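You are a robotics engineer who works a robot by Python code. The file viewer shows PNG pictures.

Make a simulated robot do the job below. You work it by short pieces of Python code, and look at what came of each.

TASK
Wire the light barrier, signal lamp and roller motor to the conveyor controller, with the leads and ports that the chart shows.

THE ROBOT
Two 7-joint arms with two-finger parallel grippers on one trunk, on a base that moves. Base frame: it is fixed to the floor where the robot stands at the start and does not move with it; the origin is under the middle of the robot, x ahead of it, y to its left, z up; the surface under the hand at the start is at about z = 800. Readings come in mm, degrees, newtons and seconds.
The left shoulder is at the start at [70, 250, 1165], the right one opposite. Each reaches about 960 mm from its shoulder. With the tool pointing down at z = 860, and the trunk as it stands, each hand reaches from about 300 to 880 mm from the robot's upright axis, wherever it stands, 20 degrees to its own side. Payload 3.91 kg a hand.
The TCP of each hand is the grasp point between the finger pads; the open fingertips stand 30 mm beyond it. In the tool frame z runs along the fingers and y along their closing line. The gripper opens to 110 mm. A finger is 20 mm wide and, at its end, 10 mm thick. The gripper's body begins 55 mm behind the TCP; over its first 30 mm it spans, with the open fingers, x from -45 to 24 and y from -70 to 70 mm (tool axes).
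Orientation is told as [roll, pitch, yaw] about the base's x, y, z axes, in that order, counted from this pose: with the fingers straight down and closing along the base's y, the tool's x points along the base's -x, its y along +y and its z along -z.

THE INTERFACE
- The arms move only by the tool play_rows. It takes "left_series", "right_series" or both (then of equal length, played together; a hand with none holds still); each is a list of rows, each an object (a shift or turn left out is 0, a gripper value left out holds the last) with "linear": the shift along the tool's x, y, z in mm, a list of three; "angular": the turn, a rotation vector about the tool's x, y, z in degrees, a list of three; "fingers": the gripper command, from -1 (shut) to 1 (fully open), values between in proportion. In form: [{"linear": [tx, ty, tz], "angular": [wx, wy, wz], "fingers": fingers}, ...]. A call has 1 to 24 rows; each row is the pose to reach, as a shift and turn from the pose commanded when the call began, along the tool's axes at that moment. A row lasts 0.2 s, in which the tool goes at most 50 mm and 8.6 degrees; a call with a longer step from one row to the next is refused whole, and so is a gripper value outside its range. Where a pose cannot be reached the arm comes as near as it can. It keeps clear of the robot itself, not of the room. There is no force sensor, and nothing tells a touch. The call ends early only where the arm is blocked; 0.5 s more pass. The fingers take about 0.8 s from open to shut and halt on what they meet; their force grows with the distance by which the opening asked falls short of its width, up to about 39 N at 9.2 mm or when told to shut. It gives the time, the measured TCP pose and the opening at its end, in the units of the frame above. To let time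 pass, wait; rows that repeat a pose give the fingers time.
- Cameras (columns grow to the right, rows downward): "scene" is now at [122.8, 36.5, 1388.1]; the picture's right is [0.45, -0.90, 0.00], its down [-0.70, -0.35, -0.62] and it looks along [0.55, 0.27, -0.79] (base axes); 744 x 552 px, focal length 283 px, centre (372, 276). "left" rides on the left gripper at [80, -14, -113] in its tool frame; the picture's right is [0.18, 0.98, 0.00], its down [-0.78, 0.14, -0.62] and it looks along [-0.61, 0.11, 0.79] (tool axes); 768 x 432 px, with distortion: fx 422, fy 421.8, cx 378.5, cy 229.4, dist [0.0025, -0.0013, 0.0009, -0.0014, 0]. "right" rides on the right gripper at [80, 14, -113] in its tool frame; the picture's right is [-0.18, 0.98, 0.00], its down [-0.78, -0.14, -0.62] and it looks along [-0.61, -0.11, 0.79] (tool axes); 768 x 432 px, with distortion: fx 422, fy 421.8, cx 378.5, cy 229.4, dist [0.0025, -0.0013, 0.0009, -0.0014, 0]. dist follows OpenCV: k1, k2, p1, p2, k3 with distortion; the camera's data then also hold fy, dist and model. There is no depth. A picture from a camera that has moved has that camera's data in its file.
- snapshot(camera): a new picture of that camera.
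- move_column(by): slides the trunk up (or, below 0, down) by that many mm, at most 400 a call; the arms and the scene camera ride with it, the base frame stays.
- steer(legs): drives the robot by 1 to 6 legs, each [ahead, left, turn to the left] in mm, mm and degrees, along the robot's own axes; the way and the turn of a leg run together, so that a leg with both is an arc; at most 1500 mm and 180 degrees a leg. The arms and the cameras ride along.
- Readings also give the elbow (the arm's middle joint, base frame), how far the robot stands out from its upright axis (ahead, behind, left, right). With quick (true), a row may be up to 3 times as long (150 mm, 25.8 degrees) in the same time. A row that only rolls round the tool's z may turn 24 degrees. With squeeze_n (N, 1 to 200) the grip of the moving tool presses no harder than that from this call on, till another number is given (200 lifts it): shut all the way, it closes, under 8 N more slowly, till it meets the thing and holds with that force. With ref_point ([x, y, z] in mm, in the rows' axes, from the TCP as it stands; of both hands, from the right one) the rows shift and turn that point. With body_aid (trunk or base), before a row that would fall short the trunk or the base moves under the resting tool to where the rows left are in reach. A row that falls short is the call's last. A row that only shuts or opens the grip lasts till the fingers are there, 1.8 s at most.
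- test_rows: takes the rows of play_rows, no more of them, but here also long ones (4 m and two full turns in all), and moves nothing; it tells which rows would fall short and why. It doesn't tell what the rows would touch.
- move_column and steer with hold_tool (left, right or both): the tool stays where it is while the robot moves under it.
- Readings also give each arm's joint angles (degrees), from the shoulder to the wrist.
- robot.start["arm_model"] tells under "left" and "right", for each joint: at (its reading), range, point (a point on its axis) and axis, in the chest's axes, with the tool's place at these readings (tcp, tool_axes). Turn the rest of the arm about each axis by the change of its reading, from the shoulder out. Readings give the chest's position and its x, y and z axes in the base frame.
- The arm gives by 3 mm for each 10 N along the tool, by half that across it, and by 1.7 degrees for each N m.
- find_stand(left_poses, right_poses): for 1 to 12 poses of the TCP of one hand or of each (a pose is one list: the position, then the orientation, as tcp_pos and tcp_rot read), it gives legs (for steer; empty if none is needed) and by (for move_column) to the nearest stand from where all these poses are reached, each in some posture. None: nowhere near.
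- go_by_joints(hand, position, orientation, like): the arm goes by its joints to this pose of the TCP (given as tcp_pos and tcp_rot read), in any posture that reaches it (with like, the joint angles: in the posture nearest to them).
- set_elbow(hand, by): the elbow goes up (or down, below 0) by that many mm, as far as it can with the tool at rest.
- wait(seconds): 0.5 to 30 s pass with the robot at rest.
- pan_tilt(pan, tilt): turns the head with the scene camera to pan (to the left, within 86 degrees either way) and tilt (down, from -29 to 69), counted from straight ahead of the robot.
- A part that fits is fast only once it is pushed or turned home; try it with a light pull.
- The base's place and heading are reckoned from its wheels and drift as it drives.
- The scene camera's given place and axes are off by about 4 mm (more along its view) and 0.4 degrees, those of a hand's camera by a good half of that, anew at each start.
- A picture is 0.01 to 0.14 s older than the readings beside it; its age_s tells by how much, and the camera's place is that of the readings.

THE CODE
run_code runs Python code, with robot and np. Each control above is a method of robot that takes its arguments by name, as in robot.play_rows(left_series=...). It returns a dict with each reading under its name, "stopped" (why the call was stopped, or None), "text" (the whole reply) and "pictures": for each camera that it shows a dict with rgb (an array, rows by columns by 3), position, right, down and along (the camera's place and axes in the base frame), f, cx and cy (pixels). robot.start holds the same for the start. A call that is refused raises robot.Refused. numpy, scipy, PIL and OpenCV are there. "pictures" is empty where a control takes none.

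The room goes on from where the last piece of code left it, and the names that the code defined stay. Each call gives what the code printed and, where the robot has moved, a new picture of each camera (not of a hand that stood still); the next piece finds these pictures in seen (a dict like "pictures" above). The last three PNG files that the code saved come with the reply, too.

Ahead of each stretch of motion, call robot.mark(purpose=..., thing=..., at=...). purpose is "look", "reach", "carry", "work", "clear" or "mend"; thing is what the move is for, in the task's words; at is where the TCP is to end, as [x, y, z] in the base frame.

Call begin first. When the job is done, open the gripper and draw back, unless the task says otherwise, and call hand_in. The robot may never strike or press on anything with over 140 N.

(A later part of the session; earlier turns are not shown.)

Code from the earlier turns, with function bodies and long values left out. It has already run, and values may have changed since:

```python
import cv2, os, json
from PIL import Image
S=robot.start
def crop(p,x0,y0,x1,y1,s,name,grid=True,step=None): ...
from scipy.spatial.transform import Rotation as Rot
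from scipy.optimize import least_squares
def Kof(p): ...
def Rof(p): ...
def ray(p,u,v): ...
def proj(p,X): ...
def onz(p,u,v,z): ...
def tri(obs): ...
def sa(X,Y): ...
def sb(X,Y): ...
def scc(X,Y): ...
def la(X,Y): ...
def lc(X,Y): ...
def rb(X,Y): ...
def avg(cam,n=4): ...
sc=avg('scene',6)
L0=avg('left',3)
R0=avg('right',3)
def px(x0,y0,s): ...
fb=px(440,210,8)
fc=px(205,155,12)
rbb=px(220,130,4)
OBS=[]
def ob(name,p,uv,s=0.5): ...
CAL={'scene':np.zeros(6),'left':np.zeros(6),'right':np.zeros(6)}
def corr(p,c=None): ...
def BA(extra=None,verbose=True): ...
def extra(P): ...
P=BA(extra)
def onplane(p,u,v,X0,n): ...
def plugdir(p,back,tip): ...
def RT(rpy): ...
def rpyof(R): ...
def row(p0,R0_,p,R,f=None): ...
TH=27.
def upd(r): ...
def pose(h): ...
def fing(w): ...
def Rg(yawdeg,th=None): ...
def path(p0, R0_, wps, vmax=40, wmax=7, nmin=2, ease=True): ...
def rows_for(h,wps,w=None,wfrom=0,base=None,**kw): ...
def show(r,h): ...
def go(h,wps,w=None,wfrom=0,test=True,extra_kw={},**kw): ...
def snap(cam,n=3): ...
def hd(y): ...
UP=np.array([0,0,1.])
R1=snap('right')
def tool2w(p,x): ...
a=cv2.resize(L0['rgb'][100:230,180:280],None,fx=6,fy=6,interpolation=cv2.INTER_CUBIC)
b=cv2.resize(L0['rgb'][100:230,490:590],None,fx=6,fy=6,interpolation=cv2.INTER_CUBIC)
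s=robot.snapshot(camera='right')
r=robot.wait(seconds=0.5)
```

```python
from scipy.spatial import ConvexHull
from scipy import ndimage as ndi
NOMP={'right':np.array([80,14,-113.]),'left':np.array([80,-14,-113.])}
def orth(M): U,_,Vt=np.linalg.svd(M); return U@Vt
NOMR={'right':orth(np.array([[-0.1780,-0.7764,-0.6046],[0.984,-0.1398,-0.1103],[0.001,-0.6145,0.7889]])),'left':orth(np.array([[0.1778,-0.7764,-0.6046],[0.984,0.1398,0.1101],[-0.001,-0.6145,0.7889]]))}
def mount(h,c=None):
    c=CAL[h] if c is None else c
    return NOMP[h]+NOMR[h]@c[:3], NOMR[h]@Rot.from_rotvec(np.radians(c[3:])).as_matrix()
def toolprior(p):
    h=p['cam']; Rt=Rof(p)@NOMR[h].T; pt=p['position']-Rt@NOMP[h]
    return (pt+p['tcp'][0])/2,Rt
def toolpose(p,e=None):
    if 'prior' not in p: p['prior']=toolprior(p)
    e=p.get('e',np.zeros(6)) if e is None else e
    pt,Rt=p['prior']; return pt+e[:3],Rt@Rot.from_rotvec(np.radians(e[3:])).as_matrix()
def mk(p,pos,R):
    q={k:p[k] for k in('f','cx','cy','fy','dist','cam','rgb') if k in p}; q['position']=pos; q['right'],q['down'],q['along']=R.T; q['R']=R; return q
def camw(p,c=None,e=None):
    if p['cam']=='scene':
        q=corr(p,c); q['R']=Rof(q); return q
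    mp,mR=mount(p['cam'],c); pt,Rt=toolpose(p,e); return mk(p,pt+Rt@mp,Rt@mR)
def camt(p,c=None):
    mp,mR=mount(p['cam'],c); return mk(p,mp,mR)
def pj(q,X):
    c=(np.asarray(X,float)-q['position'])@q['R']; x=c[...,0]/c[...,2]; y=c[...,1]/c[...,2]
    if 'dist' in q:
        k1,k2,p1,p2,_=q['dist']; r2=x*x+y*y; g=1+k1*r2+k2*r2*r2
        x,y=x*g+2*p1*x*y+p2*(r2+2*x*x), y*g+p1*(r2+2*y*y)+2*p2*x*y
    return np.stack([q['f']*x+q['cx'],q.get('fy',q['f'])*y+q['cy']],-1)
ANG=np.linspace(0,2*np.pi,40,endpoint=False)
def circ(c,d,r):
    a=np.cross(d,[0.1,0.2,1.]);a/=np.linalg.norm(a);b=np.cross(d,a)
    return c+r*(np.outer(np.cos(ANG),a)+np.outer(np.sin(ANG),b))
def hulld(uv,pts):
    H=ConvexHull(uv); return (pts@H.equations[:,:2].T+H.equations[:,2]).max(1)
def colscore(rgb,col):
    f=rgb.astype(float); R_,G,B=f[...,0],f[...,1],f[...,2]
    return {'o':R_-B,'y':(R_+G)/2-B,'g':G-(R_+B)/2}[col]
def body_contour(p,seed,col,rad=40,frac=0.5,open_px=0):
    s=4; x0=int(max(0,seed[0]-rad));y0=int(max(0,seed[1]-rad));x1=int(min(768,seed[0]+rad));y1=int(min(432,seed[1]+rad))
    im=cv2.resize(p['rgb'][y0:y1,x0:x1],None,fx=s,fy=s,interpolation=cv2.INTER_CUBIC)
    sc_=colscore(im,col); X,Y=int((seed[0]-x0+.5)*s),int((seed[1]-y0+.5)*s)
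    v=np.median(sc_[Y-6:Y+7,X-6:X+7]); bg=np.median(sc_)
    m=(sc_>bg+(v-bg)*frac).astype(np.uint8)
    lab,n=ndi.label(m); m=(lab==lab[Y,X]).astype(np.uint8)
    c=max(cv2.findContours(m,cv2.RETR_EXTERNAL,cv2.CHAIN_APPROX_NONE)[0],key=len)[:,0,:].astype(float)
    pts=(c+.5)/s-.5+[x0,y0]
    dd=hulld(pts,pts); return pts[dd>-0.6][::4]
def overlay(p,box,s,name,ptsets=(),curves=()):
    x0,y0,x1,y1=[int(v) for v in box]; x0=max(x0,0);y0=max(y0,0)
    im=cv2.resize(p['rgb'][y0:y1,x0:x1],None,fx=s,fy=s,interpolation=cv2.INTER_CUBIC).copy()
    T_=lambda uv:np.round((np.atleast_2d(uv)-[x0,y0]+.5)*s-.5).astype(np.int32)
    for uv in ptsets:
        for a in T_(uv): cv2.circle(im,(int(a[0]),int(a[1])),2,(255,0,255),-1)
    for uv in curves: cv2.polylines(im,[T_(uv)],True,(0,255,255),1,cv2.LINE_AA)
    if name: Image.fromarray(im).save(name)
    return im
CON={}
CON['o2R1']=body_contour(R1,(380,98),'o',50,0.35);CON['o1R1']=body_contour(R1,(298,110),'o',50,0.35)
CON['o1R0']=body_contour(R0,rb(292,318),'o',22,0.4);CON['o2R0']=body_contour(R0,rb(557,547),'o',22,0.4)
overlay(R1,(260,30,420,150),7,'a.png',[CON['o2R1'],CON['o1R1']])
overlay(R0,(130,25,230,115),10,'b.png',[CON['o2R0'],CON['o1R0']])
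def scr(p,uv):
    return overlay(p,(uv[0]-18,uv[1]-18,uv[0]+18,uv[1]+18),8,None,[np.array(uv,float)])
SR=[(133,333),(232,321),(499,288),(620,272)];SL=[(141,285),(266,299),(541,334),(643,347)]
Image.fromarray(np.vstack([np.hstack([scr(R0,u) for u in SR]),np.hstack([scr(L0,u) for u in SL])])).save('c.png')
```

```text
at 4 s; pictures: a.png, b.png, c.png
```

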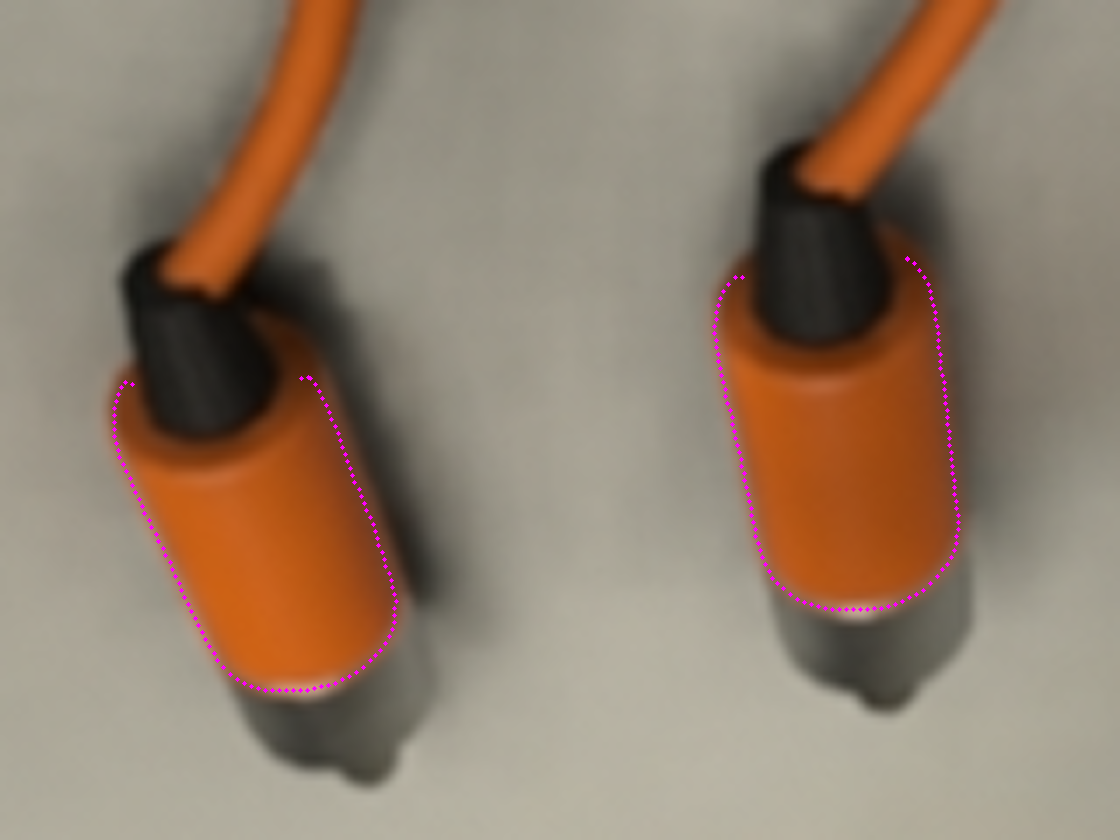

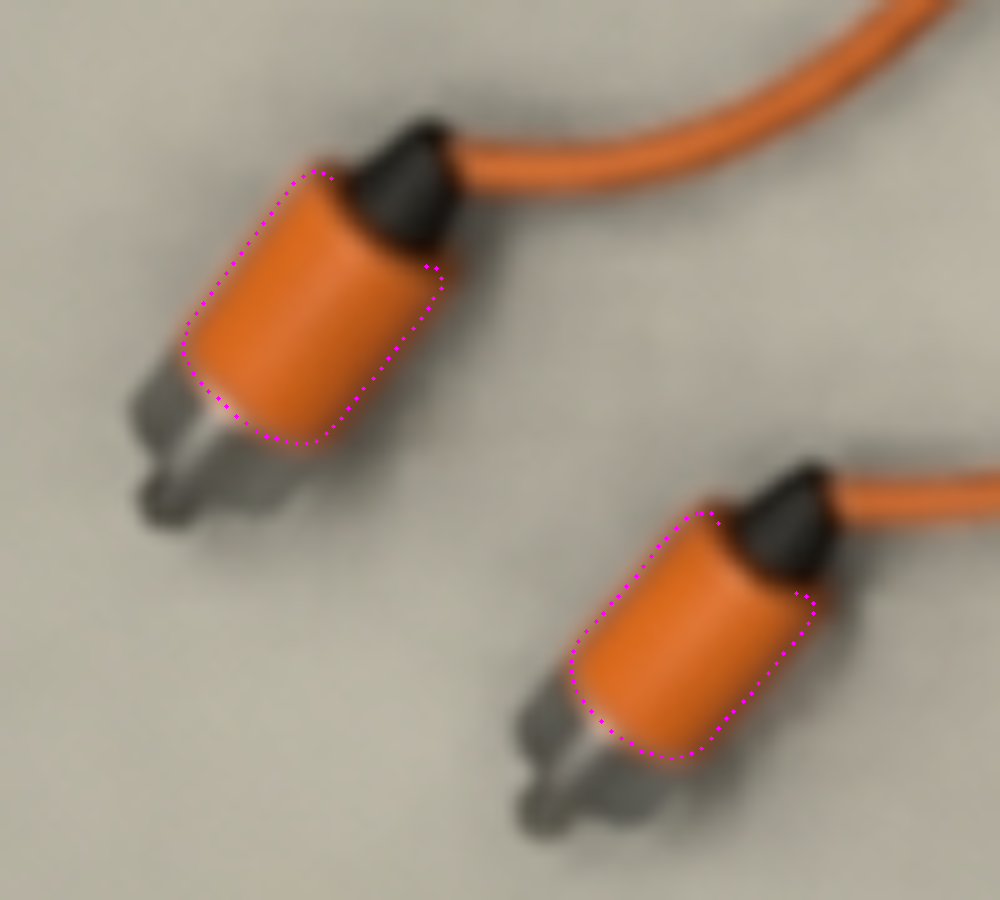

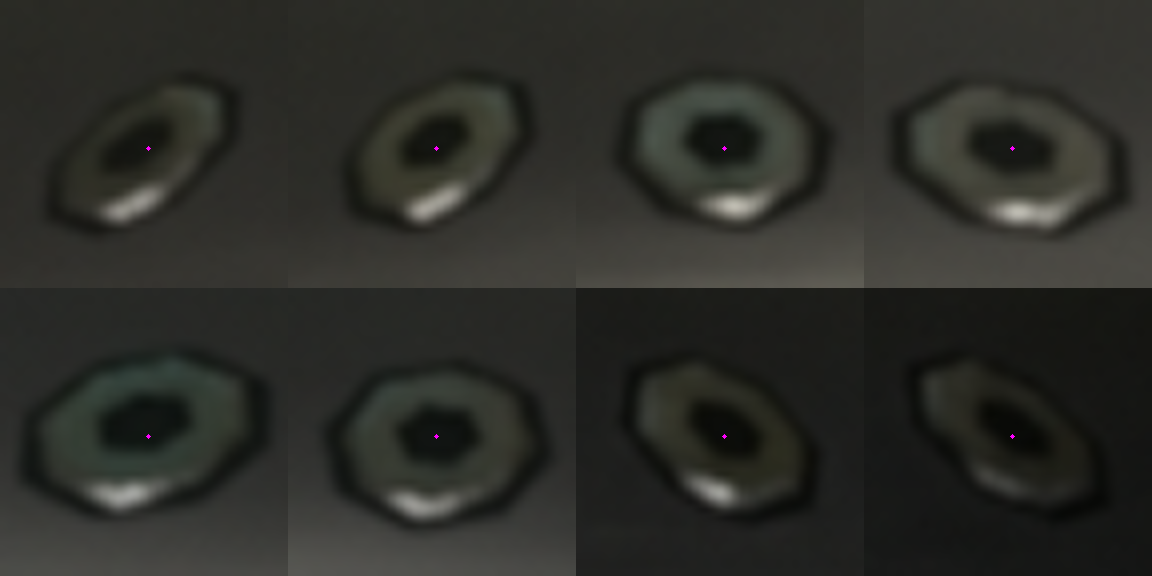

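```python
def colscore(rgb,col):
    f=rgb.astype(float); R_,G,B=f[...,0],f[...,1],f[...,2]; t=R_+G+B+25
    return {'o':(R_-B)/t,'y':((R_+G)/2-B)/t,'g':(G-(R_+B)/2)/t}[col]
SIL=[]
def sil(name,p,seed,col,rad,frac=0.5):
    c=body_contour(p,seed,col,rad,frac); SIL.append((name,p,c)); return c
c1=sil('o2',R1,(380,98),'o',50);c2=sil('o1',R1,(298,110),'o',50)
c3=sil('o1',R0,rb(292,318),'o',22);c4=sil('o2',R0,rb(557,547),'o',22)
c5=sil('y1',L0,la(155,562),'y',22);c6=sil('y2',L0,la(310,592),'y',22);c7=sil('g2',L0,la(811,250),'g',22)
OBS=[o for o in OBS if not(o[0] in('o1','o2','y1','y2','g2') and o[1] is not sc)]
r1a=px(540,50,5)
ob('motor',sc,fb(836,425),0.4); ob('motor',R1,r1a(297,772),0.4); ob('s2',R1,r1a(830,196),0.7)
ob('bar',sc,fc(318,584),0.4)
ob('mc',R1,r1a(458,230),1.0); ob('mc',R0,rbb(245,253),1.0); ob('mc',sc,fb(635,478),1.0)
# tool-fixed features: (picture, function of params, uv, sigma)
TF=[]
def tf_f(p,sx,sy,w,uv,s=0.7): TF.append((p,lambda g:np.array([sx*g['fx'],sy*(w/2+g['fy']),g['fz']]),np.array(uv),s))
def tf_s(p,k,sy,uv,s=0.5): TF.append((p,lambda g:np.array([g['sx'],sy*g[k],g['sz']]),np.array(uv),s))
tf_f(R0,1,-1,109.9,(237.3,167.0));tf_f(R0,-1,-1,109.9,(253.8,204.5),1.2);tf_f(R0,1,1,109.9,(525.7,119.5));tf_f(R0,-1,1,109.9,(524.5,166.2),1.2)
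tf_f(R1,1,-1,33.9,(331.2,151.2));tf_f(R1,1,1,33.9,(422.6,135.9))
tf_f(L0,1,-1,110,(180+333/6-.5,100+120/6-.5));tf_f(L0,-1,-1,110,(180+340/6-.5,100+395/6-.5),1.2);tf_f(L0,1,1,110,(490+228/6-.5,100+415/6-.5));tf_f(L0,-1,1,110,(490+122/6-.5,100+655/6-.5),1.2)
for p,U in((R0,[(131.9,332.5),(231.9,320.1),(498.9,286.9),(620,271.8)]),(L0,[(140.5,283.4),(266.3,298.9),(541.1,333.2),(643,345.8)])):
    for (k,sy),uv in zip([('s2',-1),('s1',-1),('s1',1),('s2',1)],U): tf_s(p,k,sy,uv)
G=dict(fx=9.5,fy=0.5,fz=30,sx=24,sz=-60,s1=25,s2=45,r=8,Lb=23,zt=792.5,zp=837,yawt=11.3)
GP=dict(fx=(9.5,1),fy=(0.5,1),fz=(30,0.5),sx=(24,5),sz=(-60,20),s1=(25,20),s2=(45,20),r=(8,1),Lb=(23,5),zt=(795,20),zp=(837,20),yawt=(11,5))
PLUG={'o1':[570.5,-172,-56.5],'o2':[605.8,-150.6,-56.5],'y1':[611,589,-2],'y2':[613,628,-2],'g2':[506,705,31]}
P['motor']=np.array([750,-154.5,835]);P['bar']=np.array([573,733,835.]);P['mc']=np.array([741,-110,792.5])
def bodypts(c,d,r,Lb):
    return np.vstack([circ(c-d*Lb/2,d,r-0.8),circ(c-d*(Lb/2-0.8),d,r),circ(c+d*Lb/2,d,r)])
def BA(verbose=True,fixcal=False):
    names=sorted({o[0] for o in OBS}-set(PLUG)); plugs=sorted(PLUG)
    pics=[]
    for o in OBS+SIL:
        if o[1]['cam']!='scene' and not any(o[1] is q for q in pics): pics.append(o[1])
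    cams=['scene','left','right']; gk=list(G)
    sig={'scene':np.array([3,3,5,.4,.4,.4]),'left':np.array([2,2,3,.25,.25,.25]),'right':np.array([2,2,3,.25,.25,.25])}
    x0=np.concatenate([CAL[c] for c in cams]+[[G[k] for k in gk]]+[P[n] for n in names]+[PLUG[n] for n in plugs]+[p.get('e',np.zeros(6)) for p in pics])
    def unpack(x):
        i=18;C={c:x[6*j:6*j+6] for j,c in enumerate(cams)}
        g=dict(zip(gk,x[i:i+len(gk)]));i+=len(gk)
        Q={n:x[i+3*j:i+3*j+3] for j,n in enumerate(names)};i+=3*len(names)
        U={n:x[i+3*j:i+3*j+3] for j,n in enumerate(plugs)};i+=3*len(plugs)
        E={id(p):x[i+6*j:i+6*j+6] for j,p in enumerate(pics)}
        return C,g,Q,U,E
    def res(x,rep=False):
        C,g,Q,U,E=unpack(x)
        r=[C[c]/sig[c] for c in cams]+[np.array([(g[k]-GP[k][0])/GP[k][1] for k in gk])]+[e/np.array([.8,.8,.8,.08,.08,.08]) for e in E.values()]
        cache={}
        def cw(p):
            if id(p) not in cache: cache[id(p)]=camw(p,C[p['cam']],E.get(id(p)))
            return cache[id(p)]
        for n,p,uv,s in OBS:
            X=Q[n] if n in Q else np.array([U[n][0],U[n][1],g['zt']+g['r']])
            r.append((pj(cw(p),X)-uv)/s)
            if rep and np.abs(r[-1]).max()>2: print('  big',n,p['cam'],r[-1])
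        for n,p,pts in SIL:
            d=hulld(pj(cw(p),bodypts(np.array([U[n][0],U[n][1],g['zt']+g['r']]),hd(U[n][2]),g['r'],g['Lb'])),pts)
            r.append(d/(0.5*np.sqrt(len(pts)/8)))
            if rep: print('  sil',n,round(d.mean(),2),round(d.std(),2))
        ct={h:camt({'cam':h,'f':422.,'fy':421.8,'cx':378.5,'cy':229.4,'dist':R0['dist']},C[h]) for h in('left','right')}
        for p,f,uv,s in TF:
            r.append((pj(ct[p['cam']],f(g))-uv)/s)
            if rep and np.abs(r[-1]).max()>2: print('  bigtf',p['cam'],uv,r[-1])
        e=[]
        for n in 'ABCDEF': e.append((Q[n][2]-g['zp'])/0.1)
        ey=hd(g['yawt']+90)
        for a,b in ['AB','BC','CD','DE','EF']: e+=list((Q[a]-Q[b]-50*ey)[:2]/0.15)
        for n in ['lamp','motor','bar']: e.append((Q[n][2]-g['zp'])/4)
        for n in ['s2','s3']: e.append((Q[n][2]-Q['s1'][2])/0.3)
        e.append((Q['mc'][2]-g['zt']-0.5)/1); e.append((Q['s1'][2]-g['zt']-3)/1.5)
        r.append(np.array(e))
        return np.concatenate(r)
    s=least_squares(res,x0,max_nfev=15)
    sd=np.sqrt(np.diag(np.linalg.pinv(s.jac.T@s.jac)))
    C,g,Q,U,E=unpack(s.x); sC,sg,sQ,sU,sE=unpack(sd)
    CAL.update(C);G.update(g);P.update(Q);PLUG.update(U)
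    for p in pics: p['e']=E[id(p)]
    if verbose:
        for c in cams: print(c,C[c],sC[c])
        print({k:(round(g[k],2),round(sg[k],2)) for k in gk})
        for n in names:
            if n in('B','D','F','lamp','motor','bar'): print(n,Q[n],sQ[n])
        for n in plugs: print(n,U[n],sU[n])
        print('e',[p['e'][:3].round(1).tolist() for p in pics])
        res(s.x,True); print('cost',2*s.cost)
import time; t0=time.time(); BA(); print(time.time()-t0)
def plugcurves(q,c,d,M):
    # M: dict of model sizes; c = centre of the coloured body
    f=c+d*M['Lb']/2
    return [pj(q,circ(c-d*M['Lb']/2,d,M['r'])),pj(q,circ(f,d,M['r'])),pj(q,circ(f+d*M['Lc'],d,M['r'])),pj(q,circ(f+d*(M['Lc']+M['Lp']),d,M['rp'])),pj(q,circ(c-d*(M['Lb']/2+M['Ls']),d,3.5))]
M=dict(r=G['r'],Lb=G['Lb'],Lc=8,Lp=10,rp=3,Ls=10)
def plugw(n): return np.array([PLUG[n][0],PLUG[n][1],G['zt']+G['r']]),hd(PLUG[n][2])
overlay(R1,(260,30,420,150),7,'a.png',[c1,c2],plugcurves(camw(R1),*plugw('o1'),M)+plugcurves(camw(R1),*plugw('o2'),M))
overlay(R0,(130,25,230,115),10,'b.png',[c3,c4],plugcurves(camw(R0),*plugw('o1'),M)+plugcurves(camw(R0),*plugw('o2'),M))
overlay(L0,(430,130,610,255),7,'c.png',[c5,c6,c7],sum([plugcurves(camw(L0),*plugw(n),M) for n in('y1','y2','g2')],[]))
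```

```text
scene [ 2.66  0.39  6.88  0.21  0.38 -0.31] [2.31 2.52 1.44 0.19 0.16 0.11]
left [-1.65 -0.34 -0.83 -0.2  -0.11 -0.23] [0.34 0.5  0.78 0.15 0.12 0.06]
right [-0.66  2.04 -3.48  0.25  0.14 -0.02] [0.31 0.51 0.8  0.15 0.11 0.06]
{'fx': (np.float64(9.55), np.float64(0.15)), 'fy': (np.float64(0.72), np.float64(0.22)), 'fz': (np.float64(30.08), np.float64(0.48)), 'sx': (np.float64(23.56), np.float64(0.71)), 'sz': (np.float64(-63.69), np.float64(0.85)), 's1': (np.float64(25.13), np.float64(0.32)), 's2': (np.float64(45.79), np.float64(0.57)), 'r': (np.float64(6.98), np.float64(0.07)), 'Lb': (np.float64(20.98), np.float64(0.3)), 'zt': (np.float64(801.16), np.float64(1.45)), 'zp': (np.float64(845.95), np.float64(1.37)), 'yawt': (np.float64(11.4), np.float64(0.21))}
B [622.75 441.6  845.95] [1.14 0.82 1.38]
D [642.5  343.61 845.94] [1.07 0.81 1.37]
F [662.27 245.62 845.95] [1.09 0.8  1.38]
bar [565.93 719.74 845.95] [3.93 5.71 4.23]
lamp [708.15  26.02 844.99] [1.9  0.81 2.84]
motor [ 742.08 -149.17  845.86] [2.53 1.72 1.69]
g2 [501.37 695.76  31.46] [1.24 1.41 1.97]
o1 [ 569.6  -167.04  -58.82] [0.8  1.19 0.81]
o2 [ 604.05 -145.72  -58.76] [0.88 1.1  0.78]
y1 [605.04 584.43  -2.62] [1.46 1.09 2.51]
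y2 [606.75 622.97  -2.45] [1.49 1.21 2.59]
e [[-0.1, 0.2, 0.2], [0.1, -0.0, 0.4], [-0.1, -0.0, -0.5]]
  sil o2 0.14 0.31
  sil o1 0.16 0.47
  sil o1 0.11 0.28
  sil o2 0.07 0.23
  sil y1 -0.27 0.27
  sil y2 -0.26 0.28
  sil g2 -0.47 0.24
cost 68.6879124251472
11.68065094947815
at 4 s; pictures: a.png, b.png, c.png
```

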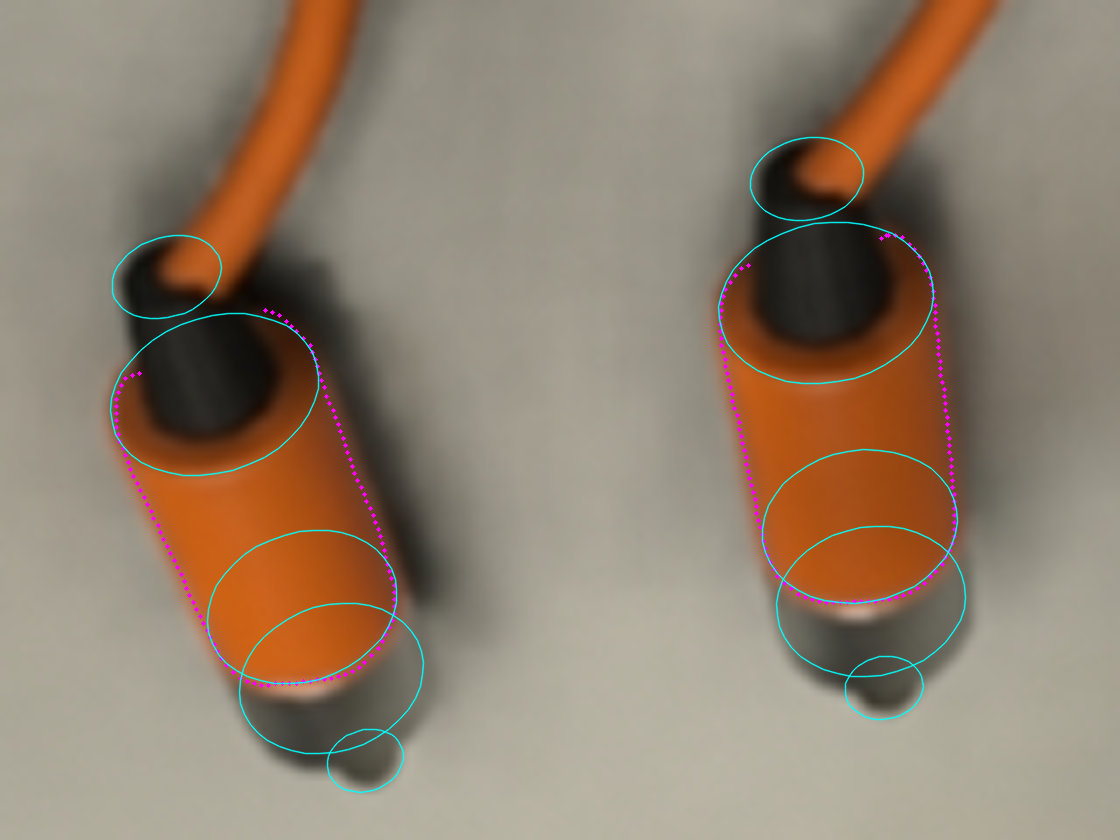

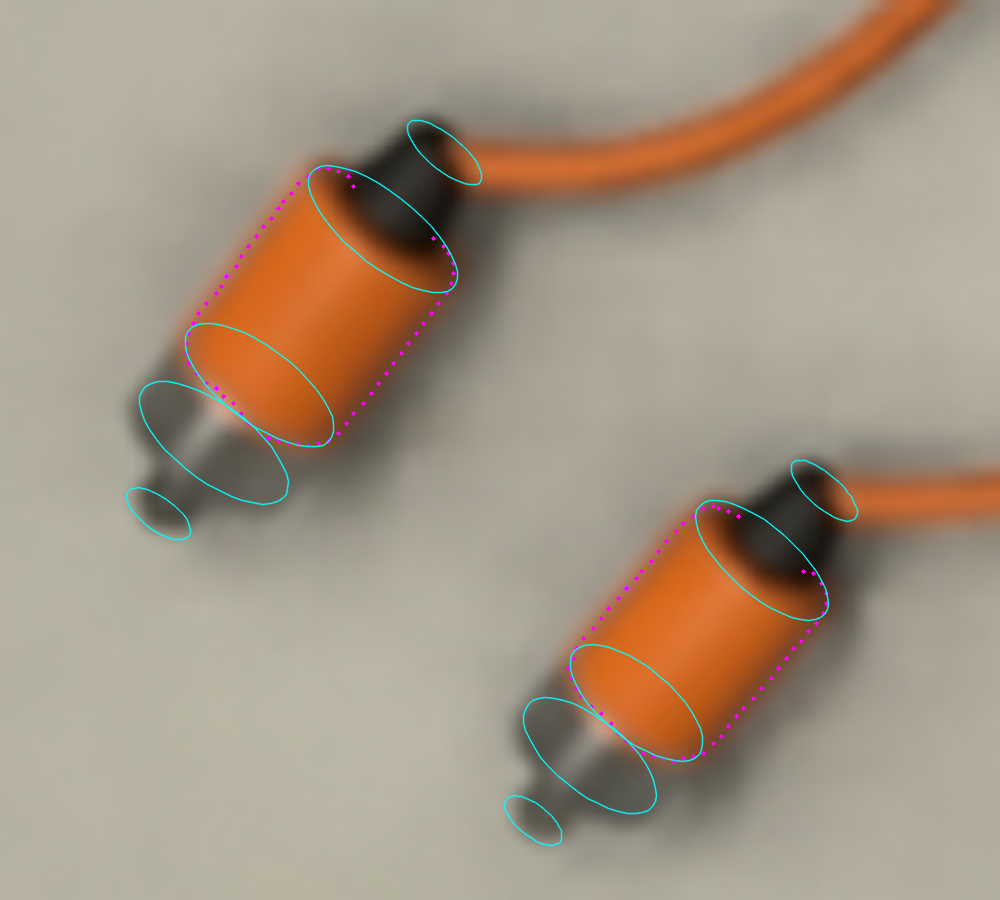

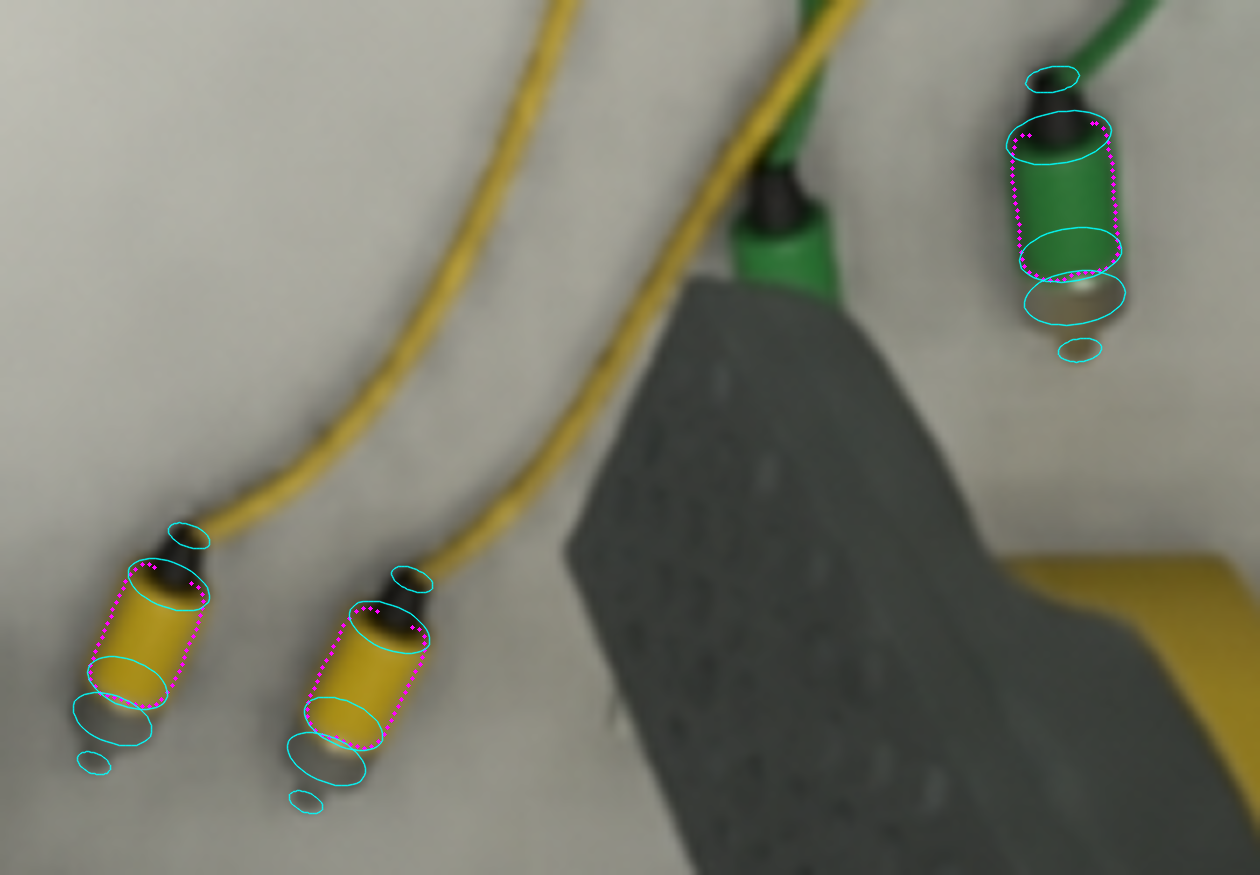

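```python
M=dict(r=7.5,Lb=22,Lc=8,Lp=9,rp=2.5,Ls=9)
def grasp_pose(c,yawd,dz=-1.8,du=3.5):
    R=Rg(yawd); T=c+hd(yawd)*du+UP*dz; return T-R[:,2]*30,R
c,d=plugw('o2'); gp,gR=grasp_pose(c,PLUG['o2'][2]); print(gp,toolpose(R1)[0])
robot.mark(purpose='reach',thing='orange lead, first plug',at=[float(x) for x in gp])
r=go('right',[(gp,gR)],base=toolpose(R1),vmax=25)
R2=snap('right'); print(toolpose(R2)[0]-gp)
overlay(R2,(290,80,470,260),6,'a.png',[],plugcurves(camw(R2),*plugw('o2'),M))
```

```text
[ 598.8  -137.07  833.07] [ 587.77 -124.62  886.74]
stopped None t 4.7 right [599.0, -136.7, 833.5] [0.4, -27.0, -59.2] w 33.8 elbow [431.7, -404.4, 1092.2] q [79.7, 25.6, -100.2, 97.5, -121.3, 95.2, -45.5]
rows 3 err [0.2  0.37 0.43] [ 0.18 -0.31 -0.26]
[ 0.98  0.17 -0.06]
at 5 s; pictures: scene, right, a.png
```

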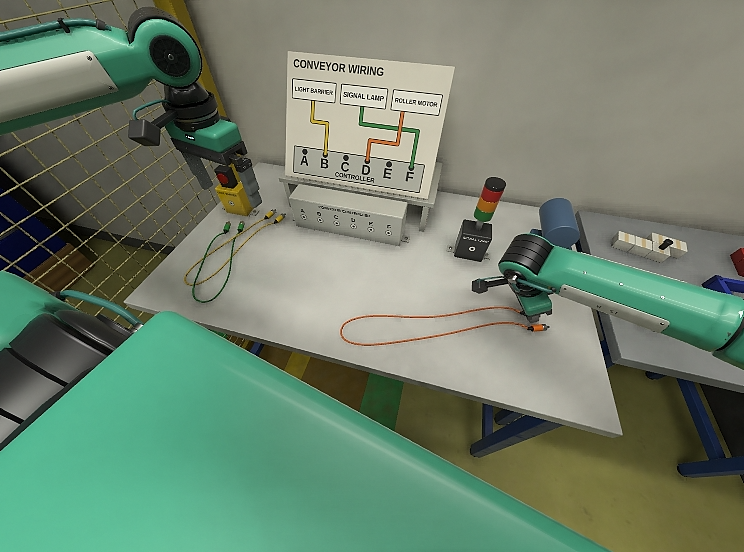

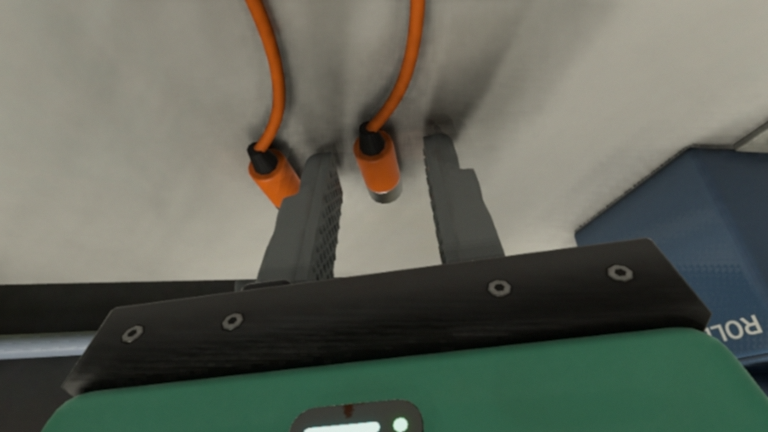

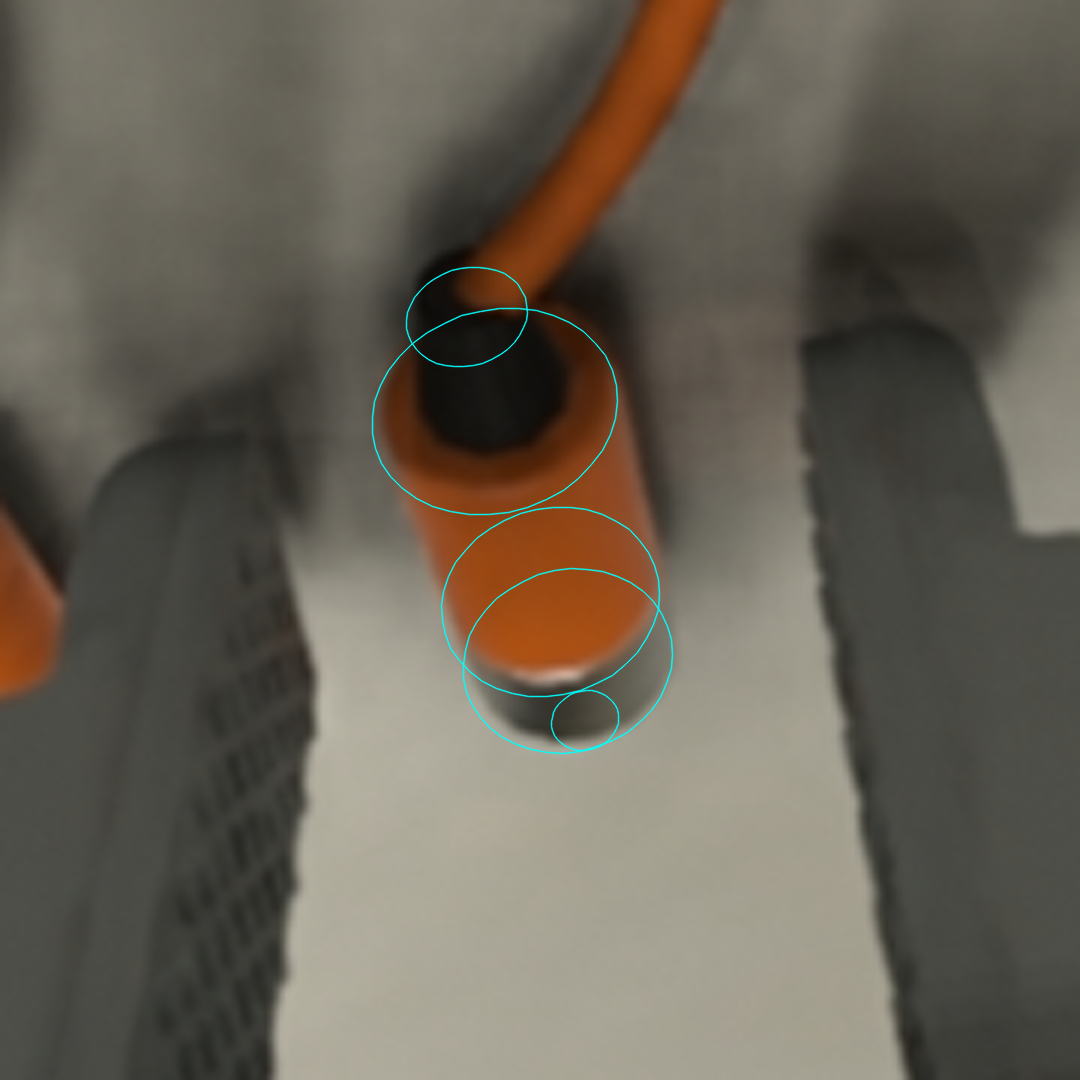

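```python
c8=sil('o2',R2,(380,172),'o',55,0.42)
BA()
c,d=plugw('o2'); pt,Rt=toolpose(R2); print('plug in tool',Rt.T@(c-pt),Rt.T@d,'low corner z',(pt+Rt@[9.5,0,30])[2],'axis z',c[2])
overlay(R2,(290,80,470,260),6,'a.png',[c8],plugcurves(camw(R2),*plugw('o2'),M))
```

```text
scene [ 3.51  0.56 10.41  0.23  0.18 -0.31] [2.31 2.52 1.39 0.19 0.16 0.1 ]
left [-1.54  0.08  0.79  0.02 -0.13 -0.21] [0.34 0.49 0.75 0.14 0.12 0.06]
right [-0.9   2.6  -1.79  0.58  0.25 -0.05] [0.3  0.5  0.76 0.14 0.1  0.06]
{'fx': (np.float64(9.45), np.float64(0.15)), 'fy': (np.float64(0.36), np.float64(0.22)), 'fz': (np.float64(30.31), np.float64(0.48)), 'sx': (np.float64(23.46), np.float64(0.7)), 'sz': (np.float64(-63.33), np.float64(0.85)), 's1': (np.float64(24.67), np.float64(0.32)), 's2': (np.float64(44.96), np.float64(0.57)), 'r': (np.float64(6.82), np.float64(0.06)), 'Lb': (np.float64(22.81), np.float64(0.29)), 'zt': (np.float64(804.49), np.float64(1.16)), 'zp': (np.float64(846.28), np.float64(1.32)), 'yawt': (np.float64(11.31), np.float64(0.21))}
B [621.15 442.38 846.28] [1.11 0.81 1.32]
D [640.74 344.49 846.27] [1.03 0.79 1.32]
F [660.32 246.55 846.29] [1.04 0.78 1.32]
bar [564.74 719.93 846.28] [3.92 5.74 4.21]
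lamp [705.05  28.6  846.01] [1.82 0.77 2.76]
motor [ 738.2  -144.65  847.15] [2.45 1.67 1.56]
g2 [498.8  693.34  31.34] [1.18 1.28 1.77]
o1 [ 567.57 -161.11  -59.17] [0.64 1.04 0.7 ]
o2 [ 601.13 -139.87  -60.9 ] [0.7  0.96 0.48]
y1 [601.2  583.44  -2.46] [1.36 1.03 2.18]
y2 [602.94 621.51  -2.14] [1.39 1.12 2.27]
e [[-0.2, 0.6, 0.8], [-0.1, 1.3, -0.3], [-1.7, 3.2, 0.7], [1.7, -5.0, -0.9]]
  big o1 scene [-2.19 -1.08]
  big o2 scene [-2.09 -0.51]
  sil o2 -0.28 0.78
  sil o1 -0.31 0.53
  sil o1 -0.18 0.63
  sil o2 -0.18 0.63
  sil y1 -0.43 0.54
  sil y2 -0.43 0.56
  sil g2 -0.57 0.5
  sil o2 0.96 2.2
cost 426.2890682716369
plug in tool [11.12  0.57 17.66] [-0.89 -0.04  0.45] low corner z 801.0417826468133 axis z 811.3119426073864
at 5 s; pictures: a.png
```

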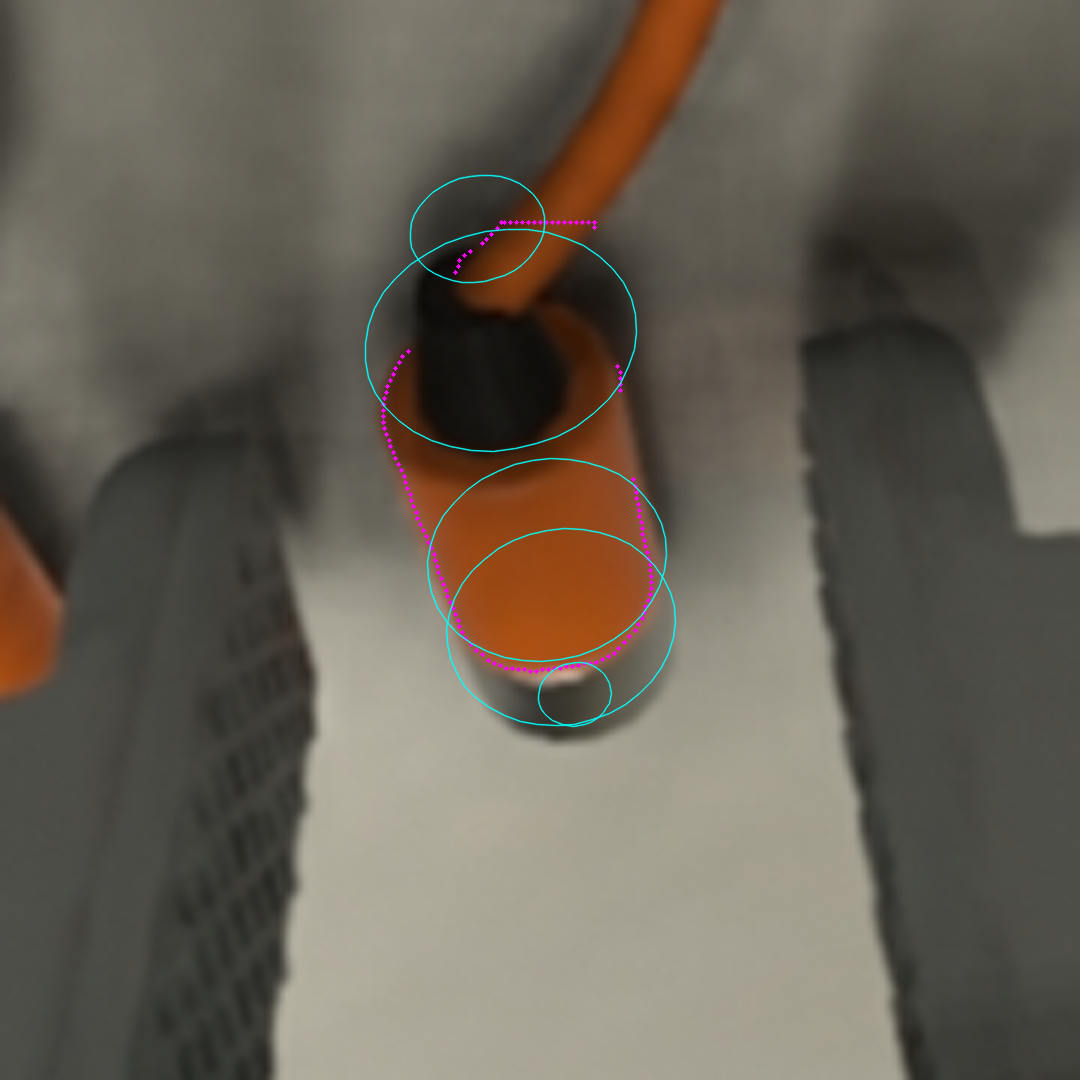

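```python
SIL.pop()
def body_contour2(p,q,c,d,col,frac=0.42,tol=5,excl=4):
    hull=pj(q,bodypts(c,d,7.2,21.5)); seed=pj(q,c+d*2+ (q['position']-c)/np.linalg.norm(q['position']-c)*0)
    seed=pj(q,c+d*6)
    s=4; x0,y0=np.maximum(hull.min(0)-20,0).astype(int); x1,y1=(hull.max(0)+20).astype(int)
    im=cv2.resize(p['rgb'][y0:y1,x0:x1],None,fx=s,fy=s,interpolation=cv2.INTER_CUBIC)
    sc_=colscore(im,col); X,Y=int((seed[0]-x0+.5)*s),int((seed[1]-y0+.5)*s)
    v=np.median(sc_[Y-6:Y+7,X-6:X+7]); bg=np.percentile(sc_,35)
    m=(sc_>bg+(v-bg)*frac).astype(np.uint8)
    lab,n=ndi.label(m); m=(lab==lab[Y,X]).astype(np.uint8)
    cc=max(cv2.findContours(m,cv2.RETR_EXTERNAL,cv2.CHAIN_APPROX_NONE)[0],key=len)[:,0,:].astype(float)
    pts=(cc+.5)/s-.5+[x0,y0]
    sr=pj(q,np.vstack([circ(c-d*11,d,4.6),circ(c-d*20,d,3.5),circ(c-d*26,d,4)]))
    keep=(np.abs(hulld(hull,pts))<tol)&(hulld(sr,pts)>excl)
    pts=pts[keep]; return pts[hulld(pts,pts)>-0.7][::4]
R2['e']=np.zeros(6);R1['e']=np.zeros(6)
BA(False)
c,d=plugw('o2'); c8=body_contour2(R2,camw(R2),c-UP,d,'o'); SIL.append(('o2',R2,c8))
BA()
c,d=plugw('o2'); pt,Rt=toolpose(R2); print('plug in tool',Rt.T@(c-pt),Rt.T@d,'low corner z',(pt+Rt@[9.5,0,30])[2],'axis z',c[2])
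overlay(R2,(290,80,470,260),6,'a.png',[c8],plugcurves(camw(R2),*plugw('o2'),M))
```

```text
scene [ 2.68  0.41  7.52  0.2   0.35 -0.3 ] [2.31 2.52 1.41 0.19 0.16 0.1 ]
left [-1.66 -0.28 -0.46 -0.16 -0.11 -0.23] [0.34 0.49 0.76 0.14 0.12 0.06]
right [-0.69  2.12 -3.1   0.3   0.16 -0.03] [0.3  0.5  0.77 0.14 0.1  0.06]
{'fx': (np.float64(9.53), np.float64(0.15)), 'fy': (np.float64(0.64), np.float64(0.22)), 'fz': (np.float64(30.12), np.float64(0.48)), 'sx': (np.float64(23.49), np.float64(0.7)), 'sz': (np.float64(-63.55), np.float64(0.84)), 's1': (np.float64(25.05), np.float64(0.32)), 's2': (np.float64(45.65), np.float64(0.56)), 'r': (np.float64(6.98), np.float64(0.06)), 'Lb': (np.float64(21.17), np.float64(0.28)), 'zt': (np.float64(801.07), np.float64(1.18)), 'zp': (np.float64(845.78), np.float64(1.33)), 'yawt': (np.float64(11.39), np.float64(0.21))}
B [622.56 441.82 845.78] [1.12 0.81 1.33]
D [642.3  343.84 845.78] [1.04 0.8  1.32]
F [662.04 245.85 845.78] [1.05 0.78 1.33]
bar [565.82 719.89 845.78] [3.92 5.72 4.21]
lamp [707.82  26.47 844.82] [1.85 0.79 2.79]
motor [ 741.74 -148.53  845.62] [2.46 1.69 1.56]
g2 [501.19 695.8   31.48] [1.19 1.3  1.96]
o1 [ 569.43 -166.32  -58.84] [0.65 1.09 0.8 ]
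o2 [ 603.79 -144.98  -59.17] [0.72 1.01 0.5 ]
y1 [604.78 584.53  -2.51] [1.37 1.04 2.44]
y2 [606.49 623.04  -2.39] [1.41 1.13 2.58]
e [[-0.1, 0.3, 0.3], [0.1, 0.3, 0.3], [-0.4, 0.6, -0.6], [0.2, -1.0, 0.2]]
  sil o2 0.06 0.28
  sil o1 0.07 0.44
  sil o1 0.06 0.3
  sil o2 0.02 0.25
  sil y1 -0.3 0.29
  sil y2 -0.3 0.3
  sil g2 -0.5 0.26
  sil o2 0.18 0.56
cost 84.5606117379371
plug in tool [ 4.27 -0.62 26.02] [-0.89 -0.01  0.45] low corner z 802.1437654231407 axis z 808.0549844938803
at 5 s; pictures: a.png
```

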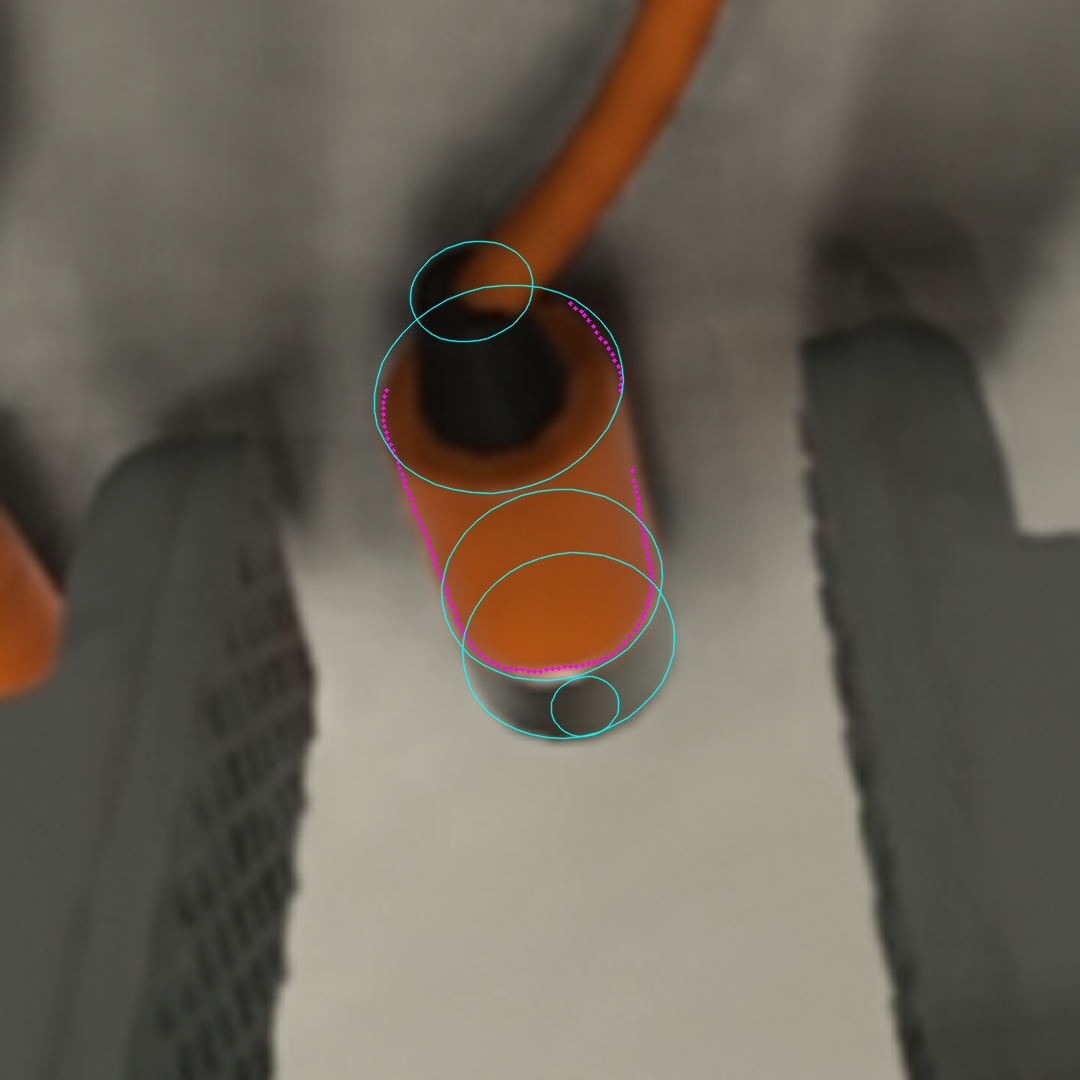

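```python
r=robot.play_rows(right_series=[{'fingers':-1}]); upd(r); show(r,'right')
R3=snap('right')
ct=np.array([4.27,0,26.0]); dt=np.array([-np.cos(np.radians(TH)),0,np.sin(np.radians(TH))])
overlay(R3,(290,80,470,260),6,'a.png',[],plugcurves(camt(R3),ct,dt,M))
```

```text
stopped None t 5.2 right [599.1, -136.6, 833.6] [0.3, -27.1, -59.1] w 12.9 elbow [431.7, -404.4, 1092.2] q [79.7, 25.5, -100.2, 97.4, -121.2, 95.3, -45.6]
at 5 s; pictures: scene, right, a.png
```

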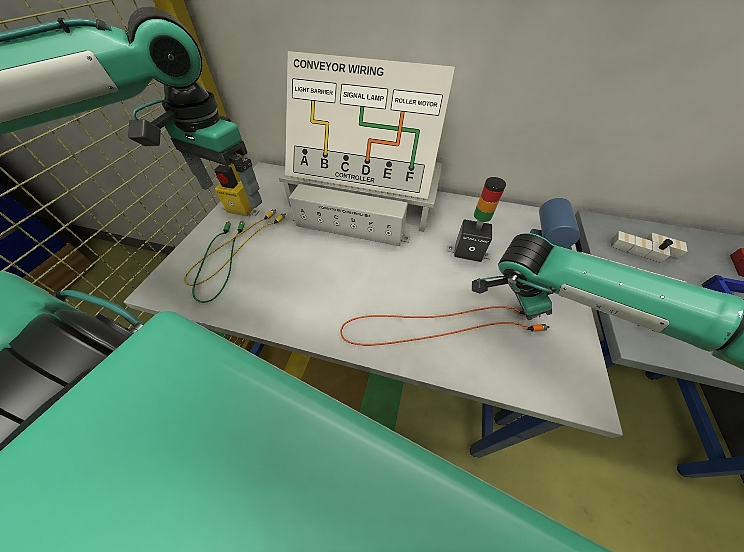

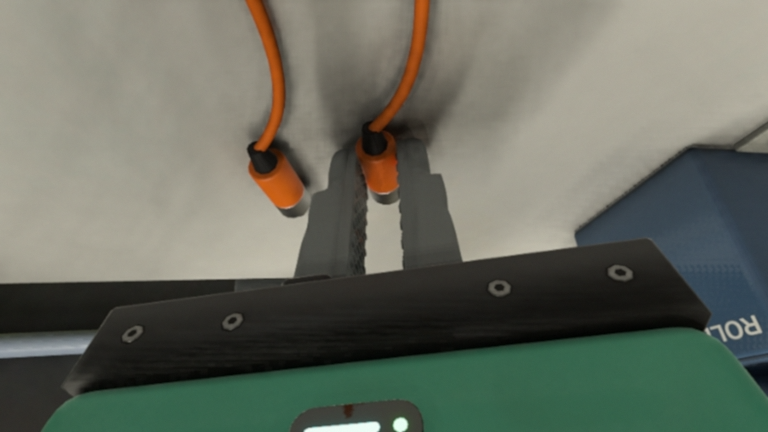

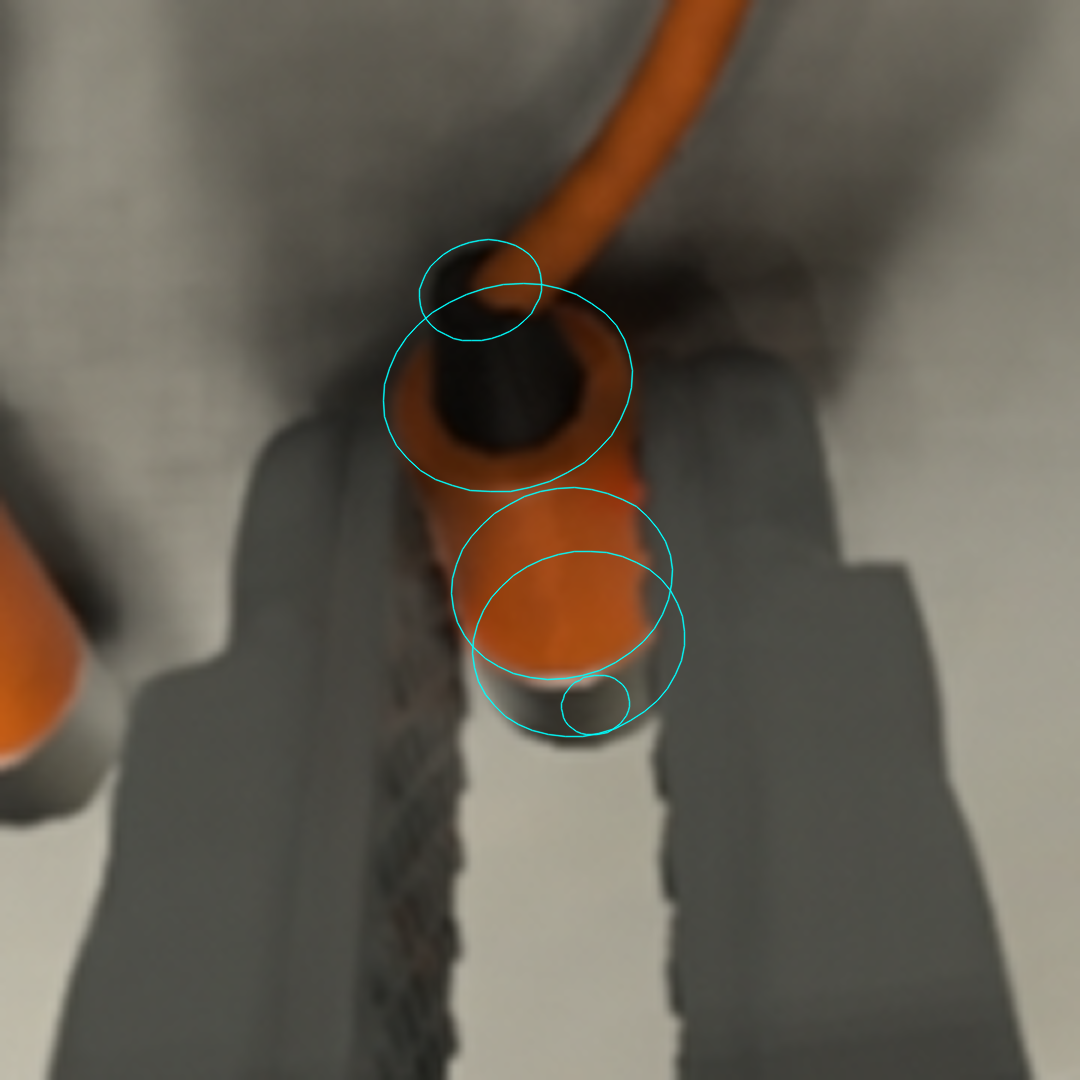

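```python
YT=11.35; n_=hd(YT)
def ins_pose(port,gap,ct,dt,yawd=None,th=None):
    R=Rg(YT if yawd is None else yawd,th); tip=ct+dt*28
    return np.array(port)-hd(YT if yawd is None else yawd)*gap-R@tip,R
ep,eR=ins_pose(P['D'],25,ct,dt); print(ep)
robot.mark(purpose='carry',thing='orange lead to controller port D',at=[float(x) for x in ep])
r=go('right',[(np.array([592,-118,885.]),Rg(-53)),(np.array([568,130,905.]),Rg(-8)),(ep,eR)])
if r:
    R4=snap('right'); L1=snap('left')
    overlay(R4,(290,80,470,260),6,'a.png',[pj(camw(R4),P['D'])],plugcurves(camt(R4),ct,dt,M))
    pt,Rt=toolpose(R4); overlay(L1,(150,130,330,270),6,'b.png',[pj(camw(L1),P['D'])],plugcurves(camw(L1),pt+Rt@ct,Rt@dt,M))
```

```text
[582.49 331.83 870.88]
TEST right hand would fall short: row 14, 15 (row 14: joint 2 at its end (1 is at the shoulder); short by 12.0 mm and 1.0 degrees; no clear posture reaches the last pose from here; it does with the base 71.0 mm ahead and 71.0 to the left; it does with the tool turned by [13.0, 3.0, 7.0] degrees about the base axes; with body_aid the robot looks for a place from which the rows are in reach)
at 5 s; pictures: scene
```

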